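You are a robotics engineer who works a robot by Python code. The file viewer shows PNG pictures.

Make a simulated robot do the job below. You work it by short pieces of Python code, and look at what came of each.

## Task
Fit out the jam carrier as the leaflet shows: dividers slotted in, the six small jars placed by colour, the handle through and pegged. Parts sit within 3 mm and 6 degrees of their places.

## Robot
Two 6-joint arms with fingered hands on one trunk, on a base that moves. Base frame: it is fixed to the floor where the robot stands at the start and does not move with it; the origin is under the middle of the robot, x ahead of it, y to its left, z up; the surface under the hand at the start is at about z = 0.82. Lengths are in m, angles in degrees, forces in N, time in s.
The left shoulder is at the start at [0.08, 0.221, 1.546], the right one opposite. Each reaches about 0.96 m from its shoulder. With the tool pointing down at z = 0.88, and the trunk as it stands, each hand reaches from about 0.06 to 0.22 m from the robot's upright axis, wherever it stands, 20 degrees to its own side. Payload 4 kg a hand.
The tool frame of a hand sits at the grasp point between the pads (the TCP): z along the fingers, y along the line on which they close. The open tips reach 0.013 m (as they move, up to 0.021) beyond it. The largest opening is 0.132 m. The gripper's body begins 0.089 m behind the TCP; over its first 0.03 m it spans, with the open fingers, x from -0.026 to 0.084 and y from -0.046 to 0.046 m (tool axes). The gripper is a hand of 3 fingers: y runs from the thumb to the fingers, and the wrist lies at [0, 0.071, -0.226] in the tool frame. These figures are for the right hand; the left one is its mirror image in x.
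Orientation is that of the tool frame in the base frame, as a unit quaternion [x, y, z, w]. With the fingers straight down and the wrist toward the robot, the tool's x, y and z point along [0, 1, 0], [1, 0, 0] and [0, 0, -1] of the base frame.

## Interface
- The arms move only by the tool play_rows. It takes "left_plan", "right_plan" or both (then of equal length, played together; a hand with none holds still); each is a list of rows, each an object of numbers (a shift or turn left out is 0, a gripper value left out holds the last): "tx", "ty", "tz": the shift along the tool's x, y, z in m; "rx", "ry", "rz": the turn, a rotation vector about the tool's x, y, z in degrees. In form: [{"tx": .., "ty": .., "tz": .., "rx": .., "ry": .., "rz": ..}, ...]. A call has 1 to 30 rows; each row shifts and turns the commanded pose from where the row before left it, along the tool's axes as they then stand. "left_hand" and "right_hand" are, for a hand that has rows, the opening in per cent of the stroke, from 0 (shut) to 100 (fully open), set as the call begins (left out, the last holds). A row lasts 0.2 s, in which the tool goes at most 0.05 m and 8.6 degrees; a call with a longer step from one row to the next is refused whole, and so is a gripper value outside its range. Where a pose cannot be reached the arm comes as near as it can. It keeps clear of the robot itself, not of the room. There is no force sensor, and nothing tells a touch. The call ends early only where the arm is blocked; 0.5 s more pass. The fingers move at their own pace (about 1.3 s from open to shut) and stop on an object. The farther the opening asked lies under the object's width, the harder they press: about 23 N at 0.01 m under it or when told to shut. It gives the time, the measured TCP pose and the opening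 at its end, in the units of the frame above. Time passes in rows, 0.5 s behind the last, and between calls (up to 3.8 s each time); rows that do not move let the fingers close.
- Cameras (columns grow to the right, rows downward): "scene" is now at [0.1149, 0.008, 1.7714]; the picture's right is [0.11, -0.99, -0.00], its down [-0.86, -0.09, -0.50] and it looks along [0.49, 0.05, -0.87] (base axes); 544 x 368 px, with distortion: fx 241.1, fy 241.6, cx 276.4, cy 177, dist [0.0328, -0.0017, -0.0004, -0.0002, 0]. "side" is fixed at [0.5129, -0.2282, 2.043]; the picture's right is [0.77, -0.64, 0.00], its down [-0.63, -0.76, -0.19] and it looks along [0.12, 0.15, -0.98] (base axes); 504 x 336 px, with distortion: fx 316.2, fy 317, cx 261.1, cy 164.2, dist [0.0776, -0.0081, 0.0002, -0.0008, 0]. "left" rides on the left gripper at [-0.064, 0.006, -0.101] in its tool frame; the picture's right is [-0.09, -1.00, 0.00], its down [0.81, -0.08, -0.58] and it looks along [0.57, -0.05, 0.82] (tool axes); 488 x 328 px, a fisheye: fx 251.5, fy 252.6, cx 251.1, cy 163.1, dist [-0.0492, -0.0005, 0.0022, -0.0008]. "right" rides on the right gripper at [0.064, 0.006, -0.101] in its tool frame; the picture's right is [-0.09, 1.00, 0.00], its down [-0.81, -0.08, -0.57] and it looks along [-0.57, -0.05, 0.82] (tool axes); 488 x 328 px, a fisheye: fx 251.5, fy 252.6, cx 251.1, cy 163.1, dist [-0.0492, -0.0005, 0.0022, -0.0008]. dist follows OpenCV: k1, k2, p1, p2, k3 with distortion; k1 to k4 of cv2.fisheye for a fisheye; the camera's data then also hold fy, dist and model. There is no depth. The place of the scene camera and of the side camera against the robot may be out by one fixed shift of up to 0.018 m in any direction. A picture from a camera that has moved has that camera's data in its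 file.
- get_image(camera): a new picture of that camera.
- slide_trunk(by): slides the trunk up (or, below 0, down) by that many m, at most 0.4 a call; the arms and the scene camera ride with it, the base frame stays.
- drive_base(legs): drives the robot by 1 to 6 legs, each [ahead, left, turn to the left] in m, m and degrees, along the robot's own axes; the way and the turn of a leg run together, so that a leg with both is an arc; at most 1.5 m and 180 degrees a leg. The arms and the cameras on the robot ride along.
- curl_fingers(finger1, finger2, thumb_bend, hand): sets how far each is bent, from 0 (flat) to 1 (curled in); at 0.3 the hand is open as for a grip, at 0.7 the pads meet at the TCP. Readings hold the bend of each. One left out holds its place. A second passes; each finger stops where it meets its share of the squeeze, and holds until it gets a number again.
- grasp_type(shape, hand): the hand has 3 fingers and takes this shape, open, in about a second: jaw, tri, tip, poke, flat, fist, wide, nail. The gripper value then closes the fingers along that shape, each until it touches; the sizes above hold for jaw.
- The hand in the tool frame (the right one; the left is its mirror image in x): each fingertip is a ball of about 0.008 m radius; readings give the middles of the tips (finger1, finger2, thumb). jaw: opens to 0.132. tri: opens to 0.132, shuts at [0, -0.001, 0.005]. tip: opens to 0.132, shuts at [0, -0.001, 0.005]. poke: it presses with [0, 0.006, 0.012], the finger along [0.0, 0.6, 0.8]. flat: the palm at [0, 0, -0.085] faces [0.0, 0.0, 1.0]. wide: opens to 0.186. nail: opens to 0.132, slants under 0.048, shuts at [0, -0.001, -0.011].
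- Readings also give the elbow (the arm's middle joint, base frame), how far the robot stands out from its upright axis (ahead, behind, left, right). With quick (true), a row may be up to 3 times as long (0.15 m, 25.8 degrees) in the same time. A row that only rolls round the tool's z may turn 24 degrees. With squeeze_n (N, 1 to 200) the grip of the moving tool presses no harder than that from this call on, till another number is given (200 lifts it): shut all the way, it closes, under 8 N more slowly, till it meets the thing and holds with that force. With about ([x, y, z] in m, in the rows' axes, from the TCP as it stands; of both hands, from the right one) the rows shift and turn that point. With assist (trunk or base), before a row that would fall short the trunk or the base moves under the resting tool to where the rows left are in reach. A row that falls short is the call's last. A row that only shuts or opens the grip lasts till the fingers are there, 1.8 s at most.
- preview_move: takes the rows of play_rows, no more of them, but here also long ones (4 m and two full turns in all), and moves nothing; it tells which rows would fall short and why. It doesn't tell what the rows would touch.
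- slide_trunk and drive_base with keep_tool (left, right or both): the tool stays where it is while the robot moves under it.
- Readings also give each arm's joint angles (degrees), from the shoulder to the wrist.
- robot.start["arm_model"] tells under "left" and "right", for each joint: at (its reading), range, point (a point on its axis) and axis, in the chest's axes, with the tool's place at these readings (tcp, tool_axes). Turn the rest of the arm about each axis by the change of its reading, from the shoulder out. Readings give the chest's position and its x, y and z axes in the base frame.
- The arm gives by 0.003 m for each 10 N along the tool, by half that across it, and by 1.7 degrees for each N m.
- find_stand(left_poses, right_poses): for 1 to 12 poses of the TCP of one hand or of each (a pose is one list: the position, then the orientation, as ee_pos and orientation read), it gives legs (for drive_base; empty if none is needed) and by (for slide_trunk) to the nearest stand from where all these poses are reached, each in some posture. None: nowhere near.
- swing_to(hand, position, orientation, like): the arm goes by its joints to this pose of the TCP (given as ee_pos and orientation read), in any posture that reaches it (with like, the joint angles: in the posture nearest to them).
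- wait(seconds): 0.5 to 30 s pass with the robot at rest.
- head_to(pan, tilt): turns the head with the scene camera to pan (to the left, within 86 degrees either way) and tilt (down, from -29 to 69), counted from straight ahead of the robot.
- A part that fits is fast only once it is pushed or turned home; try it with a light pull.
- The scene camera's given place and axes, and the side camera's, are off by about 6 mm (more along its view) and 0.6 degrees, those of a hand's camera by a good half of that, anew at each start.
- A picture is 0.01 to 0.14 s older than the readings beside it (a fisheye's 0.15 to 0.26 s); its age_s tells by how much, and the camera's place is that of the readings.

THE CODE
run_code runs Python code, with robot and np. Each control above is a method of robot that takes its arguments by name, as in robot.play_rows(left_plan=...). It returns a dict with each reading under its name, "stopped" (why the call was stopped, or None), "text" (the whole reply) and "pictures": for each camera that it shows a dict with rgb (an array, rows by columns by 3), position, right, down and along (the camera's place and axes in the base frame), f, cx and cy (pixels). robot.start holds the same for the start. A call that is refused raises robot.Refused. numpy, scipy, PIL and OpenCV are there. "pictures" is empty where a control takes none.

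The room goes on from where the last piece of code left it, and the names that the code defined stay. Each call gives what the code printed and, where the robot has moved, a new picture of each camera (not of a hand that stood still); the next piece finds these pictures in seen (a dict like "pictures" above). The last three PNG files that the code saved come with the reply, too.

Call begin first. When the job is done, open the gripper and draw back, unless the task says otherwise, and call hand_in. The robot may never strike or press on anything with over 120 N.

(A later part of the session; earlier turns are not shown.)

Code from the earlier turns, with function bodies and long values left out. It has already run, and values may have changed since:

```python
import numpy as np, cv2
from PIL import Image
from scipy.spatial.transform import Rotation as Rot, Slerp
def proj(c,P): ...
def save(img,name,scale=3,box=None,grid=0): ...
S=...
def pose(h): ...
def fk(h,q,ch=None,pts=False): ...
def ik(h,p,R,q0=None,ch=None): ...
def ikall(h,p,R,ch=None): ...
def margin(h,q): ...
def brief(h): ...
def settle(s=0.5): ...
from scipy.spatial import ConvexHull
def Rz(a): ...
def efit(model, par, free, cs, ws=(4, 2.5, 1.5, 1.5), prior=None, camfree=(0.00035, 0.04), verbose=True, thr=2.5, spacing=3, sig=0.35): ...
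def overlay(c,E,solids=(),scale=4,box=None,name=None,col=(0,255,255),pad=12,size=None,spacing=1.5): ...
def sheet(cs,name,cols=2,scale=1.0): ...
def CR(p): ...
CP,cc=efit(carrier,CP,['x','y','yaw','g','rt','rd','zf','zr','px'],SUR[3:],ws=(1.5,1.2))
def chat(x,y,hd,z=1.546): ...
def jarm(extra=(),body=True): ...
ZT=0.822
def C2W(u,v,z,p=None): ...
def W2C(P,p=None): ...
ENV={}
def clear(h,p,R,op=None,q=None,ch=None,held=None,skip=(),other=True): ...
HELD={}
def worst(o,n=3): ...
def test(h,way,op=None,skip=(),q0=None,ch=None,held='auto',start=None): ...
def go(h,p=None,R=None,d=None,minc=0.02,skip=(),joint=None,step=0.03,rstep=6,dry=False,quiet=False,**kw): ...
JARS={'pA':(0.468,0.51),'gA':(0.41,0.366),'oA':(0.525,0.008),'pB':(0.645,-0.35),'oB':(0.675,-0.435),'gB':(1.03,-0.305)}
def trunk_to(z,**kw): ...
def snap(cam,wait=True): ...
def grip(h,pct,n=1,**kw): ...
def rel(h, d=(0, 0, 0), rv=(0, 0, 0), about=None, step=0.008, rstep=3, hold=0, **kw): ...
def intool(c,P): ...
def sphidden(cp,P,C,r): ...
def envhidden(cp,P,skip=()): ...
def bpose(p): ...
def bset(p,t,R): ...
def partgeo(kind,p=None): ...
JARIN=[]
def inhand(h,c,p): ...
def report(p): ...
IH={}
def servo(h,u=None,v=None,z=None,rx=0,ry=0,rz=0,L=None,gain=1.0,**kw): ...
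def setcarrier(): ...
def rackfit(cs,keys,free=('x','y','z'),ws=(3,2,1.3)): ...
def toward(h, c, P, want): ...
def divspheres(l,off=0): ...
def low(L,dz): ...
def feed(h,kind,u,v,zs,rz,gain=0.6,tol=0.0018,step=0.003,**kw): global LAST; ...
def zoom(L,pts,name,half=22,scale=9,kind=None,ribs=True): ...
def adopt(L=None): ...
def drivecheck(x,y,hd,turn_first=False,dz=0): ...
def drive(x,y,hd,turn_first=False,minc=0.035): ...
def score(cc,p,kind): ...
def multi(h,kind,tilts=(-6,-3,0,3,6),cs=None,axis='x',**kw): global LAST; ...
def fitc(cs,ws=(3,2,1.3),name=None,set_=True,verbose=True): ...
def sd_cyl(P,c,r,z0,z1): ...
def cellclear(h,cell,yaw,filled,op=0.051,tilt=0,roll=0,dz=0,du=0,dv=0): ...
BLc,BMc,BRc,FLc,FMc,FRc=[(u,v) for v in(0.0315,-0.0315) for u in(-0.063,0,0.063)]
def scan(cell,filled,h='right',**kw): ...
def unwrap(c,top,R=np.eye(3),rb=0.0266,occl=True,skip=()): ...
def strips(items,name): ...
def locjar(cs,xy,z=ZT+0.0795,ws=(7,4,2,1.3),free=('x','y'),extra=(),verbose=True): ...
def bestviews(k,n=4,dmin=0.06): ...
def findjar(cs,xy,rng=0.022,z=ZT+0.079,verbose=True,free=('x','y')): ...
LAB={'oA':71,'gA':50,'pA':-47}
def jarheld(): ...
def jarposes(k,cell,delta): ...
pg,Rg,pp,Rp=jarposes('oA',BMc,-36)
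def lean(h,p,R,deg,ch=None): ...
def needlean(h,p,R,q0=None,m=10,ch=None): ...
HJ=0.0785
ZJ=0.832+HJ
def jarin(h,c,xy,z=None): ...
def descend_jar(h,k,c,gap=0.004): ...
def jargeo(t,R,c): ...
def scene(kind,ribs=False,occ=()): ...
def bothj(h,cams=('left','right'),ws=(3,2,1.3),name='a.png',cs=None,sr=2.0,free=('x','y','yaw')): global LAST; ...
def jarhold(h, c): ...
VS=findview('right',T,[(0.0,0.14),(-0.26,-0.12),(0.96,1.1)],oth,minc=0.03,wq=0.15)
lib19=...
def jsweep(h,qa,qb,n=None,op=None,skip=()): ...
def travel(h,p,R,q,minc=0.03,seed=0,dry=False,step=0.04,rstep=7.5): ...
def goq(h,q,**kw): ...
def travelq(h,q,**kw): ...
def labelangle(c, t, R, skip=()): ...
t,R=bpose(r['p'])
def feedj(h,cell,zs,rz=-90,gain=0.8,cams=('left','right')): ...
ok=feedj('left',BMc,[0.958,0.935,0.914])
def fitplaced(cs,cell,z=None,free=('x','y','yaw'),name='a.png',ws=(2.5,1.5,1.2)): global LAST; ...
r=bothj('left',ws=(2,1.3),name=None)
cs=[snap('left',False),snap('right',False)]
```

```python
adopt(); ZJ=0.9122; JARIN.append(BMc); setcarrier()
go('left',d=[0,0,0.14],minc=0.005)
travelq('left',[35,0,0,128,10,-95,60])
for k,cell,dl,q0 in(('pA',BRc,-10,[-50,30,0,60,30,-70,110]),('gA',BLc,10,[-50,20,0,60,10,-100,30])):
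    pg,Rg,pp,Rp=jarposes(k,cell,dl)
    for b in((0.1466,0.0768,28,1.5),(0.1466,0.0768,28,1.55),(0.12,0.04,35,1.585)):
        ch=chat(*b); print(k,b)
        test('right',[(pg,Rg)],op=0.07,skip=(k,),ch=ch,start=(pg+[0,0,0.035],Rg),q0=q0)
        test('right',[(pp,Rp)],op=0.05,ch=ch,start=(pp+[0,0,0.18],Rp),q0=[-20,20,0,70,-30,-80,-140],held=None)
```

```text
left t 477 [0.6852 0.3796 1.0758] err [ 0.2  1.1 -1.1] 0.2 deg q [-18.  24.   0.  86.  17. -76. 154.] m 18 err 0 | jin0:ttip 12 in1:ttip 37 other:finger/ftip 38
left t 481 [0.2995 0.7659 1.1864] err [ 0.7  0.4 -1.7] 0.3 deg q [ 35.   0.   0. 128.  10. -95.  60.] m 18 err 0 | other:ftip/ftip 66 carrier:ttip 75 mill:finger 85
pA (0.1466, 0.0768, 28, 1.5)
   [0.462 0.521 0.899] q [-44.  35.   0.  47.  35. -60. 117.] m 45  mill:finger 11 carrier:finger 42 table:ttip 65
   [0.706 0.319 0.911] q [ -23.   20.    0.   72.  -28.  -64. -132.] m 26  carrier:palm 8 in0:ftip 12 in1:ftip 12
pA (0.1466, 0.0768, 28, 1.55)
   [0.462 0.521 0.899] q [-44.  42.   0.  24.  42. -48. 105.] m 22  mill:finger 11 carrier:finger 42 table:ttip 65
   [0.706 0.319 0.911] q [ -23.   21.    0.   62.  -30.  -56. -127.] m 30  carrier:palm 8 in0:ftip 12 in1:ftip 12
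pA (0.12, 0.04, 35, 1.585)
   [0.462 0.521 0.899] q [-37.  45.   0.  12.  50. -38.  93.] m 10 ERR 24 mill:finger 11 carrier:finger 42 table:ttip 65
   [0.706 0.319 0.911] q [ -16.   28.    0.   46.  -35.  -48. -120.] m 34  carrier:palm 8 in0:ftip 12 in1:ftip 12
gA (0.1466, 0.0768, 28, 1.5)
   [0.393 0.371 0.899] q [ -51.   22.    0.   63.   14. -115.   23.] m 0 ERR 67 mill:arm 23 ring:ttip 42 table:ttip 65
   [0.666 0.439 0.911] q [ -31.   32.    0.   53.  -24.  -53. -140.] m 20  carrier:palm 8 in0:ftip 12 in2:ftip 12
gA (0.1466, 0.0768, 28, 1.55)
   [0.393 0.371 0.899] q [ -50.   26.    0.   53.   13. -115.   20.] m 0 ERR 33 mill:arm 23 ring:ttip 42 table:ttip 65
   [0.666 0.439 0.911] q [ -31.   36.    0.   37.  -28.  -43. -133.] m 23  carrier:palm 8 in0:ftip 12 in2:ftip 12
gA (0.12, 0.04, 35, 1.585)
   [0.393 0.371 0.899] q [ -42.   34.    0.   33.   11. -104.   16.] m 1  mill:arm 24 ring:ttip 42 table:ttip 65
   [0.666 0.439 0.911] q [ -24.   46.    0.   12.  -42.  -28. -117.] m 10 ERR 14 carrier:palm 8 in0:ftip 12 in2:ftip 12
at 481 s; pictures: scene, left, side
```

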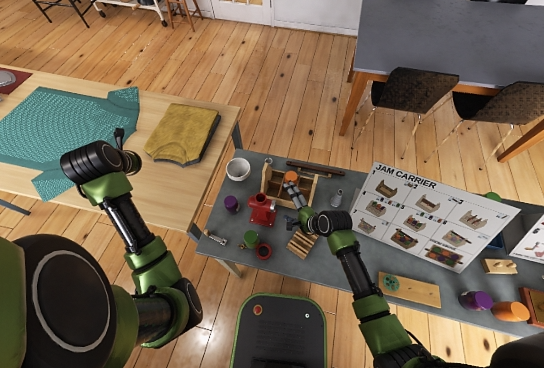

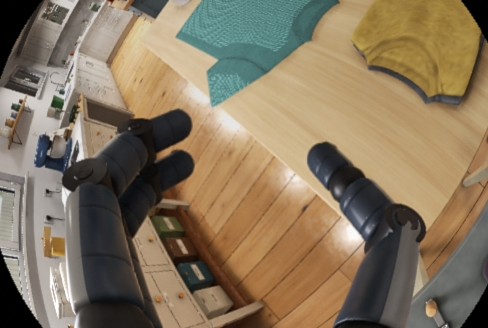

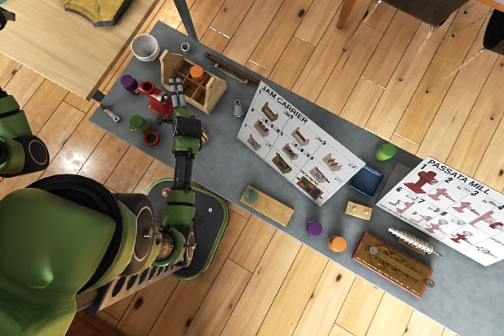

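```python
cs_=[snap('scene'),snap('side',False)]
save(cs_[0],'a.png',3); save(cs_[1],'b.png',3)
brief('left');brief('right'); print(S['chest position'])
pg,Rg,pp,Rp=jarposes('pA',BRc,-10)
print(pg,pp)
for z in (1.50,1.52,1.55):
    ch=chat(*S['chest position'][:2],28.1,z)
    print(z,[(q.round(0),round(margin('right',q))) for q in ikall('right',pg,Rg,ch)])
    print('   ',[(q.round(0),round(margin('right',q))) for q in ikall('right',pp,Rp,ch)])
```

```text
t 481.7 left p [0.2993 0.7664 1.1866] z [-0.03   0.844 -0.536] yaw 149.3 open 0.0569 q [35.3, -0.3, 0.0, 128.3, 10.4, -95.1, 59.7]
t 481.7 right p [0.5592 0.3213 0.9601] z [ 0.319  0.863 -0.393] yaw 29.8 open 0.1315 q [-20.4, -12.0, 0.0, 97.8, 23.0, -64.9, -15.8]
[0.1459, 0.0782, 1.5488]
[0.4619 0.5212 0.8995] [0.7055 0.3191 0.9112]
1.5 [(array([-43.,  34.,   0.,  47.,  35., -60., 117.]), 45), (array([ -43.,   34.,    0.,   47., -145.,   60.,  -63.]), 19)]
    [(array([ -22.,   20.,    0.,   72.,  -28.,  -64., -132.]), 40), (array([-22.,  20.,   0.,  72., 152.,  64.,  48.]), 12)]
1.52 [(array([-43.,  36.,   0.,  41.,  36., -56., 113.]), 39), (array([ -43.,   36.,    0.,   41., -144.,   56.,  -66.]), 20)]
    [(array([ -22.,   20.,    0.,   68.,  -29.,  -61., -130.]), 42), (array([-22.,  20.,   0.,  68., 151.,  61.,  50.]), 13)]
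1.55 [(array([-43.,  41.,   0.,  26.,  41., -49., 106.]), 24), (array([ -43.,   41.,    0.,   26., -139.,   49.,  -74.]), 24)]
    [(array([ -22.,   21.,    0.,   62.,  -30.,  -56., -127.]), 45), (array([-22.,  21.,   0.,  62., 150.,  56.,  53.]), 14)]
at 482 s; pictures: scene, side, a.png, b.png
```

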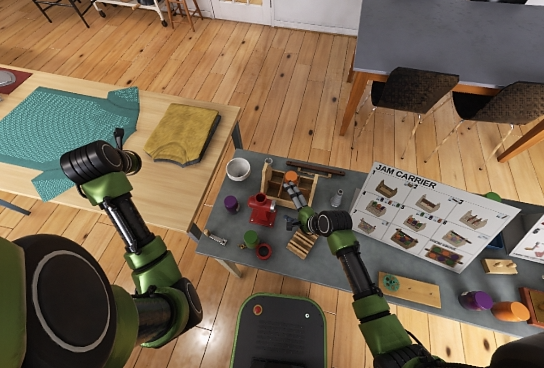

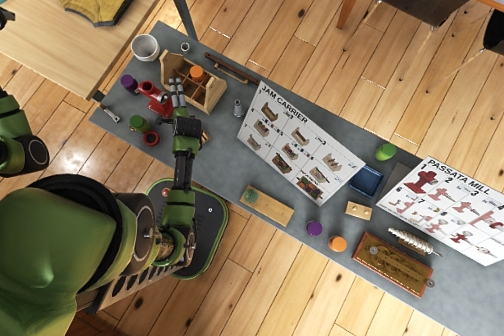

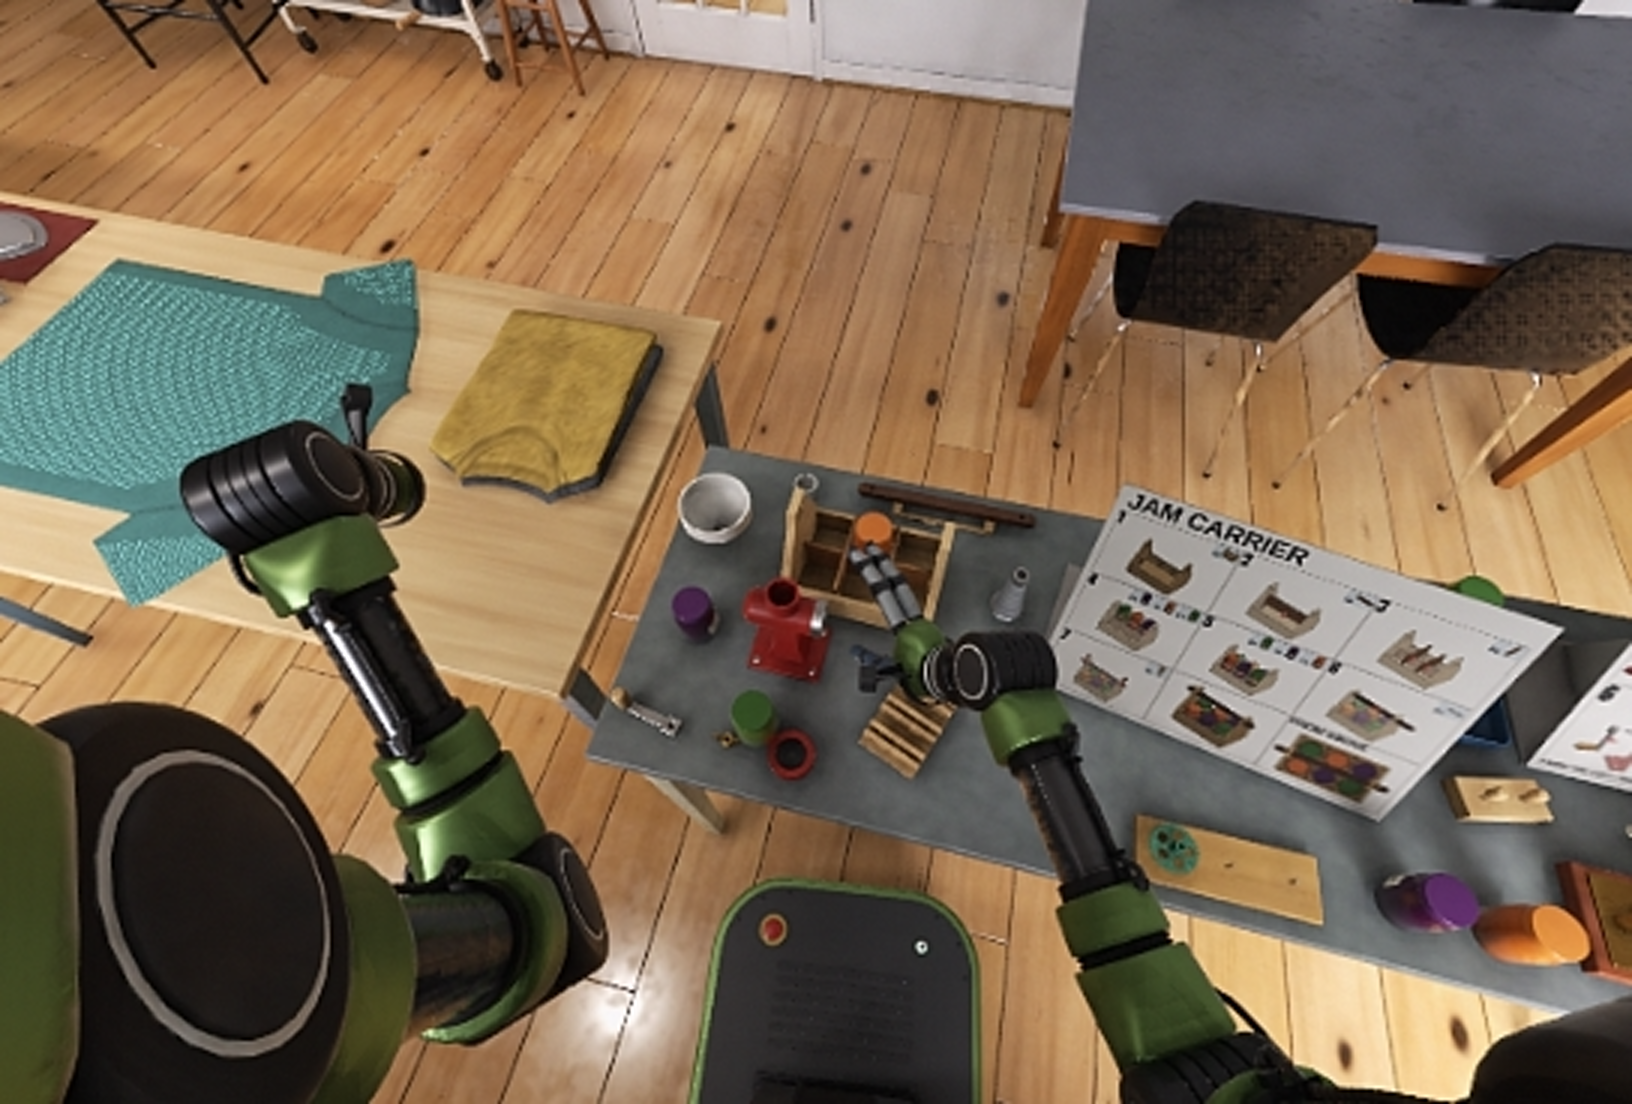

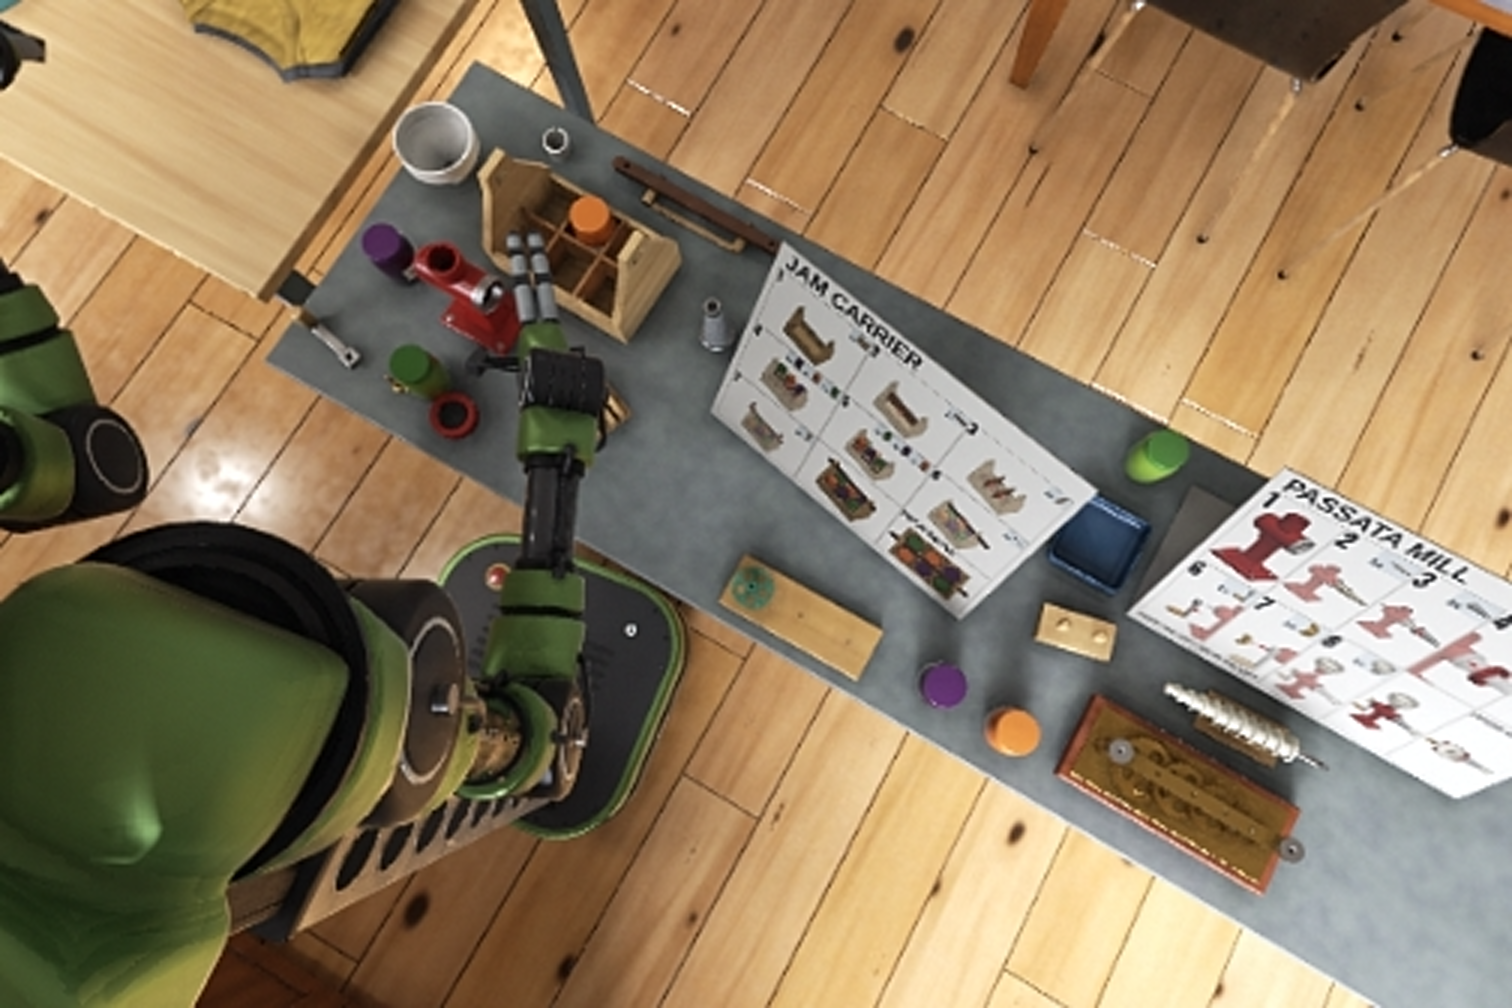

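```python
k='pA'; h='right'
ch=chat(*S['chest position'][:2],28.1,1.50)
for dz in (0.20,0.16,0.12,0.08,0.045):
    Rl,q,deg=needlean(h,pg+[0,0,dz],Rg,[-43,34,0,47,35,-60,117],ch=ch)
    print(dz,deg,q.round(0),worst(clear(h,pg+[0,0,dz],Rl,0.082,q,ch)))
print(worst(clear(h,pg,Rg,0.082,np.array([-43,34,0,47,35,-60,117.]),ch)))
print(worst(clear(h,pg,Rg,0.070,np.array([-43,34,0,47,35,-60,117.]),ch)))
Rl,q,deg=needlean(h,pg+[0,0,0.22],Rg,[-43,34,0,47,35,-60,117]); print(deg,q)
travel(h,pg+[0,0,0.22],Rl,q,dry=True)
```

```text
0.2 0 [-43.  36.   0.  79.  30. -88. 135.] mill:ftip 94 carrier:ftip 99 bowl:ttip 177
0.16 0 [-43.  34.   0.  75.  30. -83. 132.] mill:ftip 54 carrier:finger 79 bowl:ttip 137
0.12 0 [-43.  33.   0.  70.  30. -78. 129.] mill:ftip 33 carrier:finger 78 bowl:ftip 97
0.08 0 [-43.  32.   0.  64.  31. -73. 126.] mill:finger 12 pA:ttip 65 carrier:ftip 74
0.045 0 [-43.  32.   0.  58.  32. -67. 122.] mill:finger 11 pA:ttip 30 carrier:ftip 57
mill:finger 11 pA:ftip 14 carrier:finger 39
pA:ftip 9 mill:finger 11 carrier:finger 42
0 [-43.4078  34.3009   0.      76.2847  29.7446 -84.6491 132.7271]
route [array([-14., -22.,   0., 131.,  23., -89., -13.]), array([-43.,  37.,   0.,  81.,  30., -91., 136.])]
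at 482 s; pictures: none, as the robot has not moved
```

```python
travel(h,pg+[0,0,0.22],Rl,q)
grip(h,62)
trunk_to(1.50)
go(h,pg+[0,0,0.15],Rg)
c1=snap(h); J,cc=findjar([c1],JARS[k],0.012,z=ZT+HJ)
a=overlay(cc[0],*jarm()(J,cc[0]),scale=3,box=(0,0,488,328),name='a.png',spacing=3)
brief('left')
```

```text
right t 490 [0.4621 0.5225 1.1211] err [0.2 1.3 1.6] 0.3 deg q [-43.  34.   0.  77.  30. -85. 133.] m 25 err 0 | other:box/arm 106 mill:ftip 115 carrier:ftip 119
chest [0.147, 0.0803, 1.501]
right t 493 [0.4594 0.5211 1.0498] err [-2.5 -0.1  0.3] 0.2 deg q [-43.  33.   0.  75.  30. -82. 131.] m 30 err 0 | mill:ftip 47 carrier:finger 78 other:box/arm 114
n 29 med px 0.37 x=0.4636(0.0004) y=0.5209(0.0003)
t 493.9 left p [0.2993 0.7683 1.1385] z [-0.03   0.844 -0.536] yaw 149.3 open 0.0569 q [35.3, -0.4, 0.0, 128.4, 10.4, -95.1, 59.7]
at 494 s; pictures: scene, right, left, side, a.png
```

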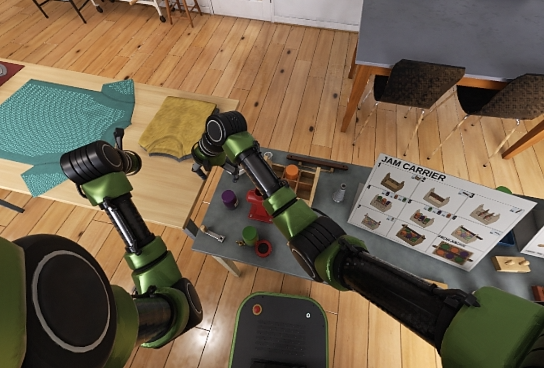

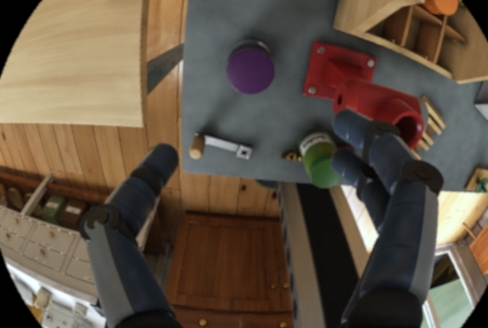

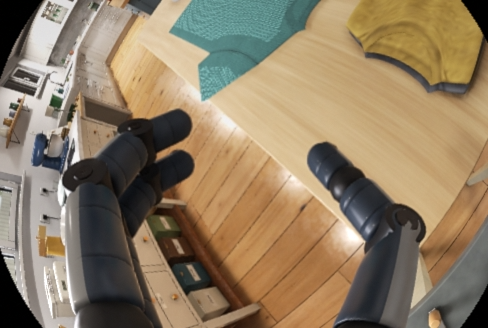

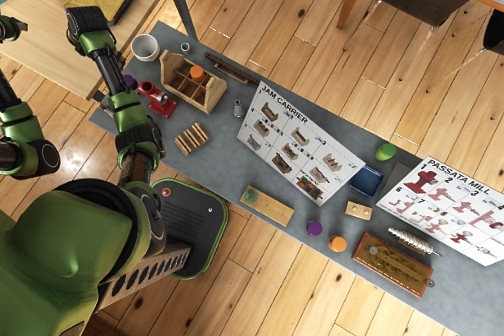

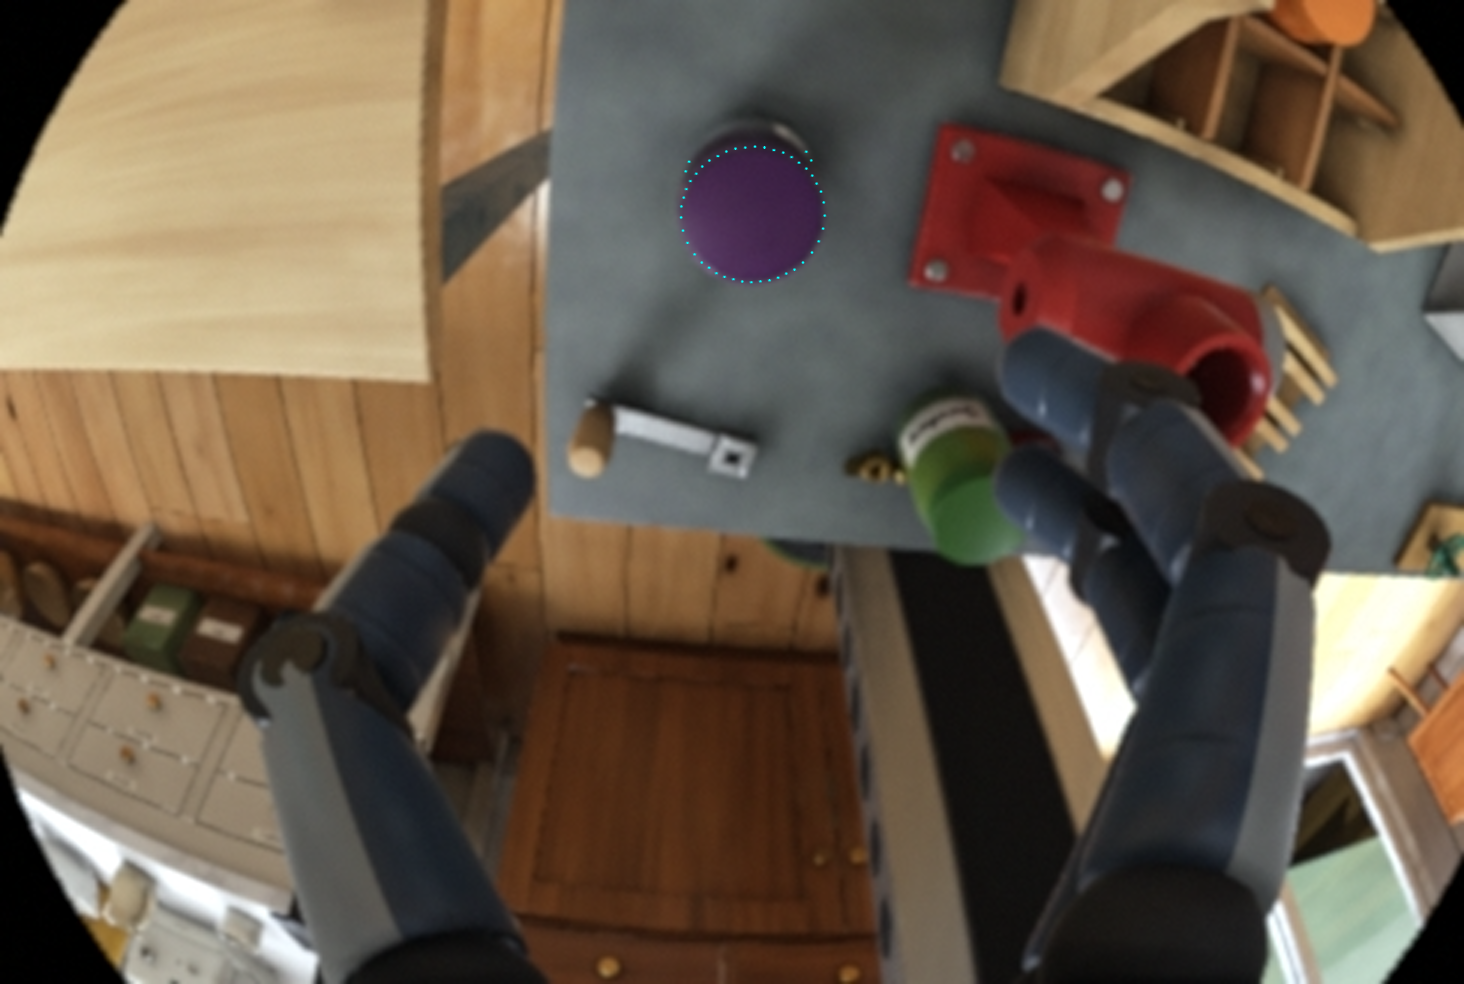

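```python
from scipy.spatial import HalfspaceIntersection
from scipy.optimize import linprog
def hverts(eq):
    r=linprog([0,0,0,-1],A_ub=np.c_[eq[:,:3],np.ones(len(eq))],b_ub=-eq[:,3],bounds=[(None,None)]*4); return HalfspaceIntersection(eq,r.x[:3]).intersections
def envshow(c,keys,scale=3,box=None,name=None):
    a=save(c,None,scale,box); x0,y0=(box[:2] if box else (0,0))
    for k_ in keys:
        for eq in ENV[k_]:
            v=hverts(eq); H=ConvexHull(v); P=np.vstack([v[s[i]]+(v[s[(i+1)%3]]-v[s[i]])*t for s in H.simplices for i in range(3) for t in np.linspace(0,1,6)])
            uv=((proj(c,P)-[x0,y0]+.5)*scale).round().astype(np.int32); cv2.polylines(a,[cv2.convexHull(uv)],True,(0,255,255),1)
    if name: Image.fromarray(a).save(name)
    return a
JARS[k]=(J['x'],J['y']); pg,Rg,pp,Rp=jarposes(k,BRc,-10)
envshow(c1,['mill'],4,(200,0,488,220),'a.png')
for eq in ENV['mill']: v=hverts(eq); print(v.min(0),v.max(0))
for dy in (0,0.005):
    off=-Rg[:,1]*dy; off[2]=0
    test(h,[(pg+off+[0,0,0.09],Rg),(pg+off+[0,0,0.045],Rg),(pg+off,Rg)],op=0.072)
```

```text
[0.465 0.342 0.92 ] [0.549 0.454 0.974]
[0.4826 0.373  0.95  ] [0.5326 0.423  0.993 ]
[0.4598 0.3331 0.822 ] [0.5702 0.4469 0.835 ]
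[0.4808 0.3562 0.822 ] [0.5432 0.4278 0.93  ]
   [0.463 0.521 0.989] q [-43.  32.   0.  66.  31. -74. 126.] m 33  mill:finger 16 pA:ttip 75 bowl:ftip 76
   [0.463 0.521 0.944] q [-43.  32.   0.  58.  32. -67. 122.] m 41  mill:finger 11 pA:ttip 30 carrier:ftip 57
   [0.463 0.521 0.899] q [-43.  34.   0.  48.  35. -60. 117.] m 46  pA:ftip 10 mill:finger 11 carrier:finger 41
   [0.461 0.526 0.989] q [-44.  33.   0.  65.  31. -73. 126.] m 33  mill:finger 19 pA:ttip 75 bowl:ftip 76
   [0.461 0.526 0.944] q [-44.  33.   0.  57.  32. -67. 122.] m 42  mill:finger 16 pA:ttip 30 carrier:ftip 59
   [0.461 0.526 0.899] q [-44.  35.   0.  46.  35. -59. 117.] m 44  pA:ftip 5 mill:finger 16 carrier:finger 45
at 494 s; pictures: a.png
```

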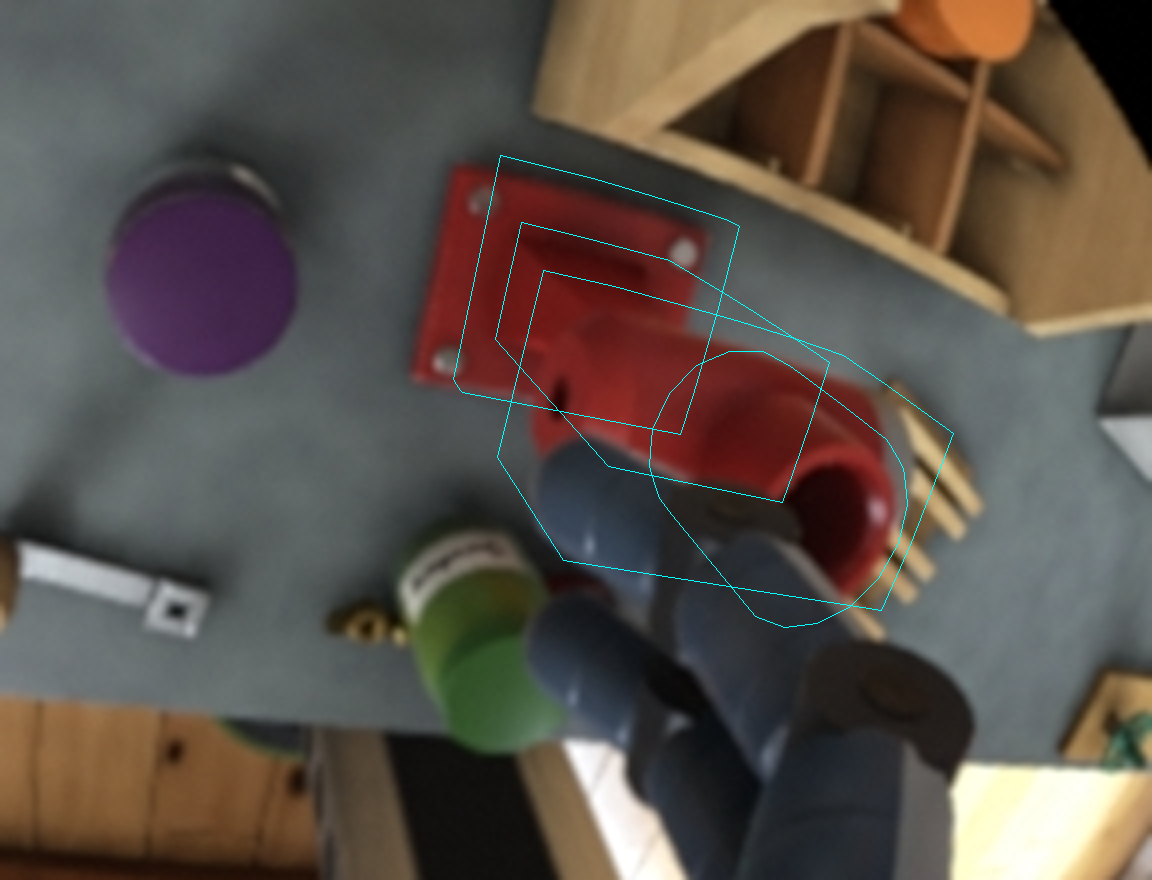

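```python
grip(h,55)
off=-Rg[:,1]*0.005; off[2]=0
go(h,pg+off+[0,0,0.095],Rg,minc=0.012,step=0.02)
c2=snap(h)
envshow(c2,['mill'],3,None,'a.png')
J,cf,P,dd=jarin(h,c2,JARS[k]); print(P,dd)
```

```text
right t 496 [0.4631 0.5248 0.9949] err [ 2.6 -0.8  0.4] 0.3 deg q [-44.  33.   0.  66.  31. -74. 127.] m 33 err 0 | mill:finger 21 bowl:ftip 76 carrier:finger 79
[0.4635 0.5208 0.9005] [ 0.0013 -0.0042 -0.0954]
at 496 s; pictures: scene, right, side, a.png
```

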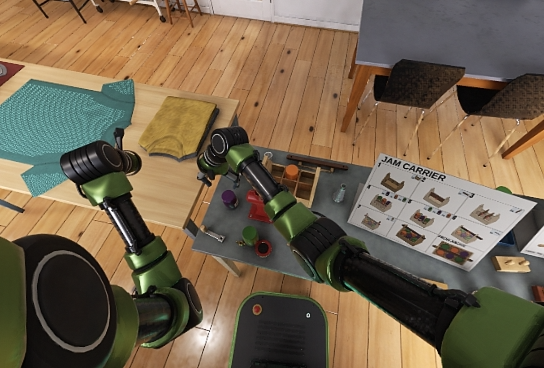

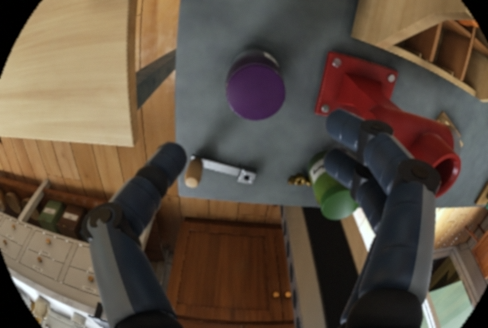

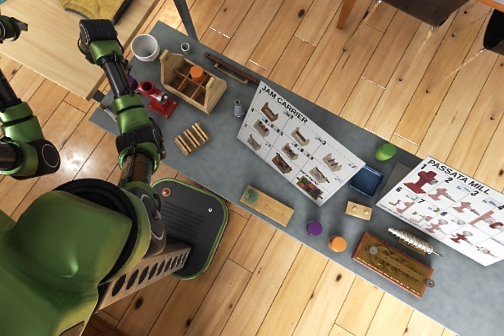

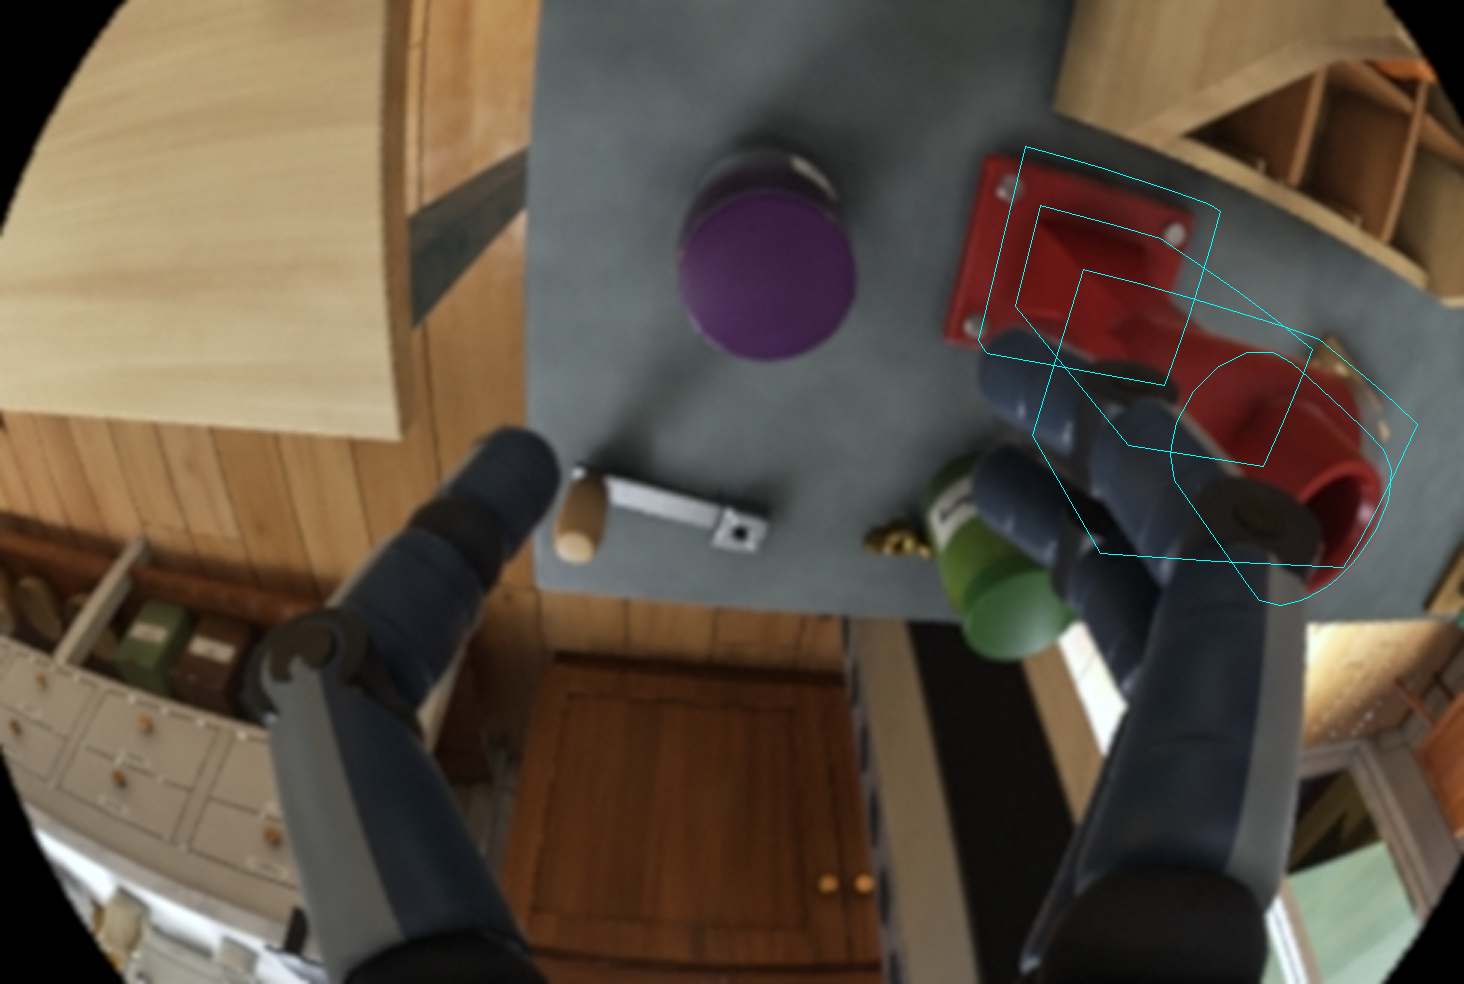

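```python
rel(h,[0,0,-0.055],step=0.012)
c3=snap(h)
c4,J,cf=descend_jar(h,k,c3)
print(worst(clear(h,*pose(h))))
overlay(cf,*jarm()(J,cf),scale=3,box=(0,0,488,328),name='a.png',spacing=3); brief(h)
```

```text
to go [ 0.0016 -0.0034 -0.0394]
to go [-0.0004 -0.0008 -0.0048]
to go [-0.0013  0.0003  0.0002] jar [0.4618 0.5204 0.9005]
pA:ttip 9 mill:finger 9 carrier:finger 40
t 501.6 right p [0.4627 0.5199 0.8995] z [ 0.011 -0.017 -1.   ] yaw -56.9 open 0.0727 q [-43.7, 33.3, 0.0, 49.4, 34.2, -60.6, 117.4]
at 502 s; pictures: scene, right, side, a.png
```

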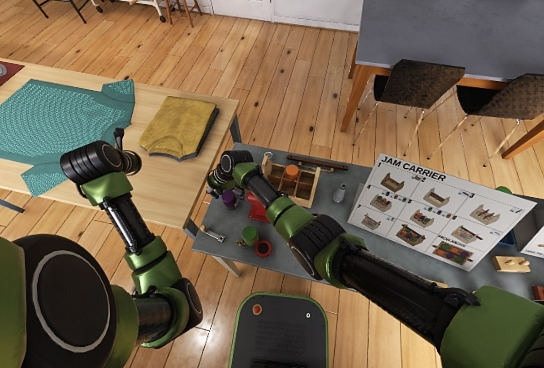

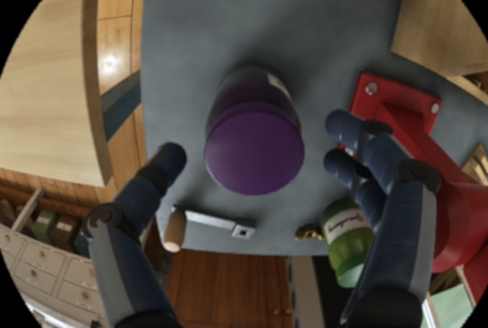

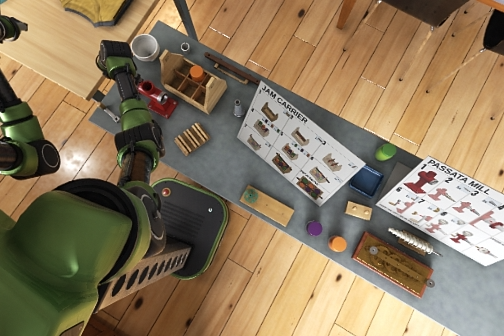

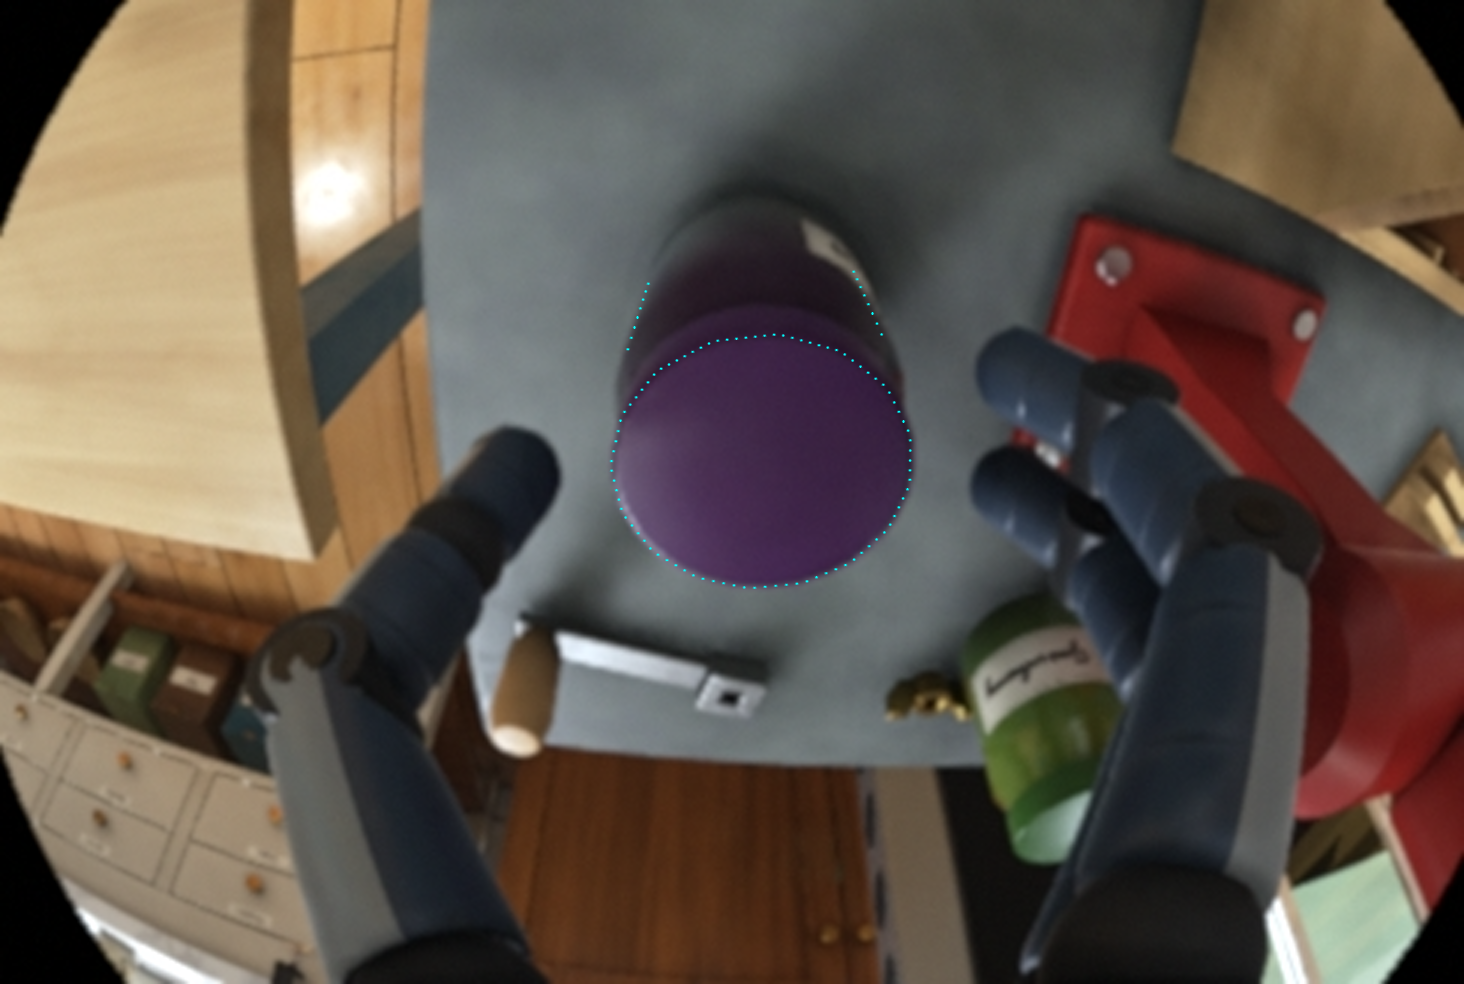

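```python
rel(h,[-0.001,0.0003,0])
grip(h,0,3)
c=snap(h); J,cf,P,dd=jarin(h,c,JARS[k]); print(P,dd,S[h+'_opening'])
IH[h]=(intool(c,P),c['tool'][1].T@Rz(LAB[k])); print(IH[h][0])
ENV.pop(k); HELD[h]=jarheld()
rel(h,[-0.001,0.002,0.02],step=0.006)
c=snap(h); ih,a1=jarhold(h,c)
go(h,d=[-0.002,0.004,0.16],minc=0.005,skip=('table',),step=0.02)
c=snap(h); ih,a2=jarhold(h,c); sheet([a1,a2],'a.png')
```

```text
[0.4618 0.5205 0.9005] [ 0.     -0.0009  0.0003] 0.041
[-0.0005  0.0015 -0.0013]
held: change mm [ 0.7  0.  -1.2] deg [-0.3  0.9  0. ] open 0.041
right t 508 [0.4575 0.5267 1.0794] err [-1.3 -0.8  2.1] 0.0 deg q [-44.  35.   0.  76.  29. -85. 133.] m 30 err 0 | mill:finger 20 carrier:arm 54 bowl:held 69
held: change mm [ 1.5  0.7 -1.4] deg [ 1. -1. -0.] open 0.041
at 509 s; pictures: scene, right, side, a.png
```

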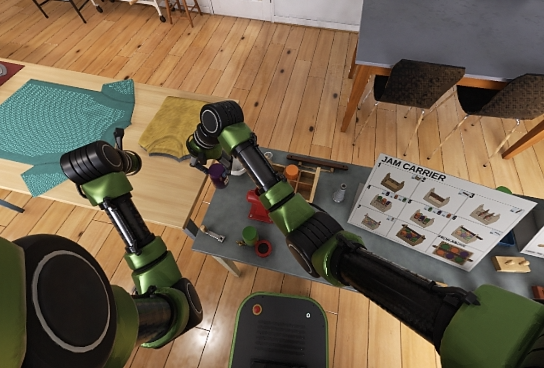

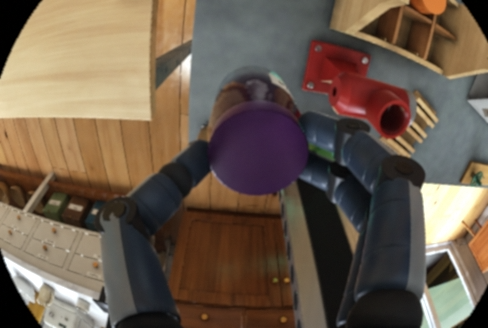

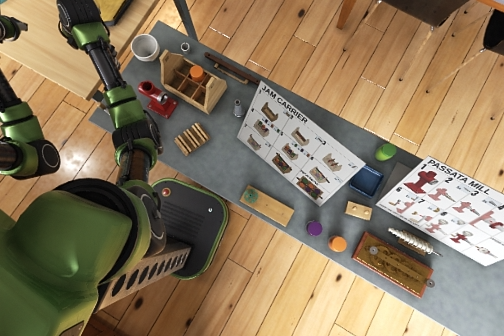

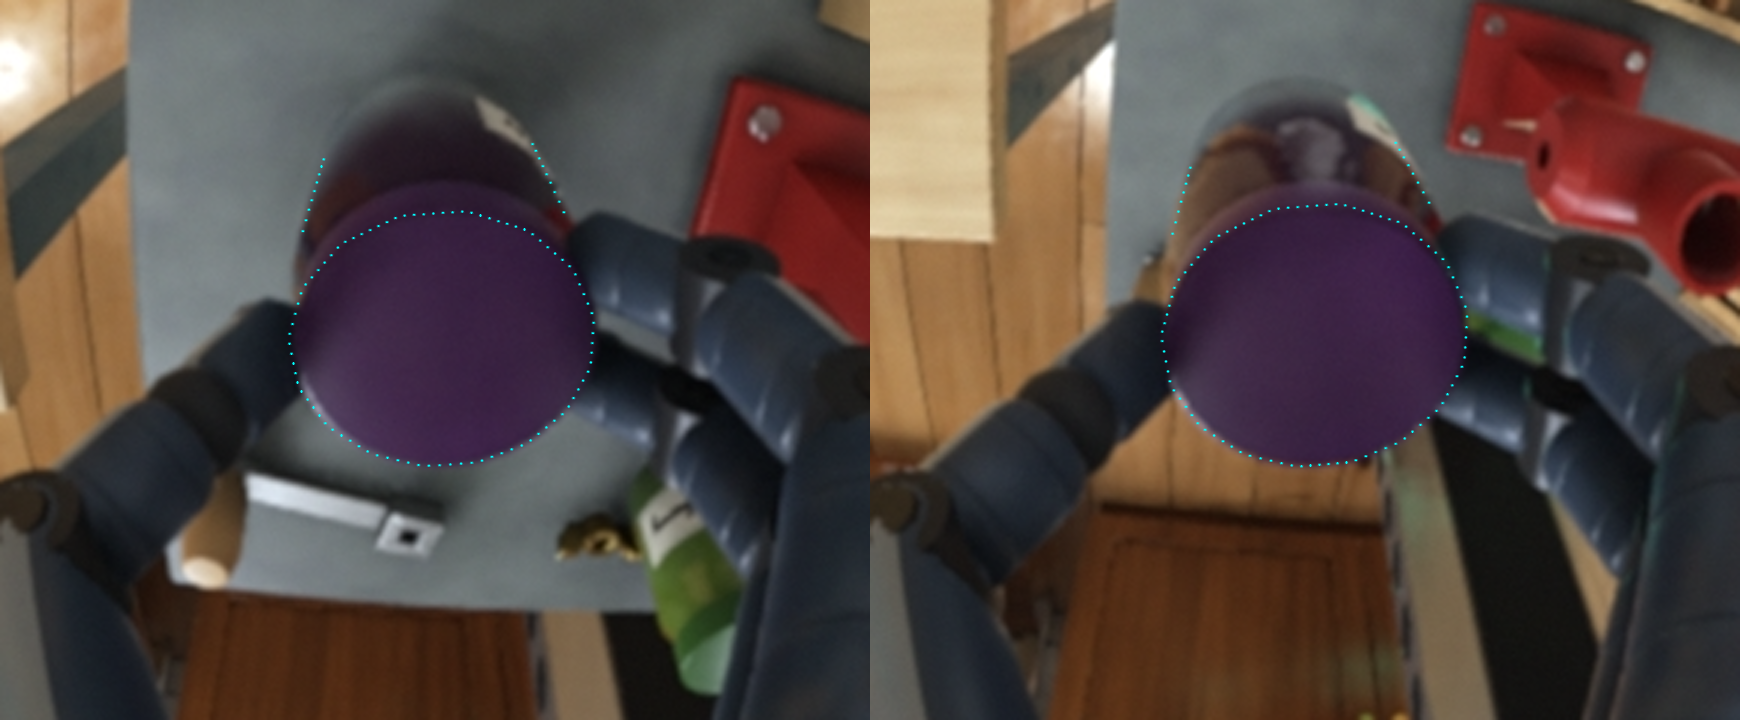

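```python
pg,Rg,pp,Rp=jarposes(k,BRc,-10)
q1,e=ik(h,pp+[0,0,0.20],Rp,[-22,20,0,100,-28,-90,-140]); print(q1,e)
p0,R0=pose(h); qa,e=ik(h,p0+[0,0,0.04],R0); print(qa,e)
for s in np.linspace(0,1,11):
    q=qa+(q1-qa)*s; p_,R_=fk(h,q); print(q.round(0),p_.round(3),'tilt %.0f'%np.degrees(np.arccos(-R_[2,2])),worst(clear(h,p_,R_,None,q,None,HELD[h])))
```

```text
[ -22.1755   26.0567    0.       97.2552  -24.7478  -92.0716 -146.0324] 2.639490916653042e-13
[-44.0746  37.1343   0.      79.769   29.212  -89.9591 136.254 ] 4.976177486856344e-13
[-44.  37.   0.  80.  29. -90. 136.] [0.458 0.527 1.12 ] tilt 1 mill:held 64 carrier:held 90 other:box/arm 97
[-42.  36.   0.  82.  24. -90. 108.] [0.532 0.539 1.124] tilt 21 mill:held 69 carrier:held 72 bowl:held 133
[-40.  35.   0.  83.  18. -90.  80.] [0.592 0.553 1.144] tilt 40 carrier:held 83 mill:held 113 bowl:held 159
[-38.  34.   0.  85.  13. -91.  52.] [0.631 0.564 1.168] tilt 55 carrier:held 116 mill:thumb 149 jin0:held 193
[-35.  33.   0.  87.   8. -91.  23.] [0.649 0.571 1.188] tilt 66 carrier:held 146 mill:arm 154 other:cam/arm 200
[-33.  32.   0.  89.   2. -91.  -5.] [0.653 0.567 1.195] tilt 69 mill:arm 150 carrier:held 156 cone:arm 213
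[-31.  30.   0.  90.  -3. -91. -33.] [0.651 0.55  1.186] tilt 65 carrier:held 144 mill:arm 148 cone:arm 209
[-29.  29.   0.  92.  -9. -91. -61.] [0.65  0.515 1.164] tilt 55 carrier:held 111 mill:held 139 jin0:held 188
[-27.  28.   0.  94. -14. -92. -90.] [0.658 0.463 1.138] tilt 40 carrier:held 75 mill:held 117 jin0:held 151
[ -24.   27.    0.   96.  -19.  -92. -118.] [0.677 0.396 1.117] tilt 21 carrier:held 51 mill:held 106 jin0:held 124
[ -22.   26.    0.   97.  -25.  -92. -146.] [0.706 0.319 1.111] tilt 1 carrier:held 41 mill:held 104 cone:held 105
at 509 s; pictures: none, as the robot has not moved
```

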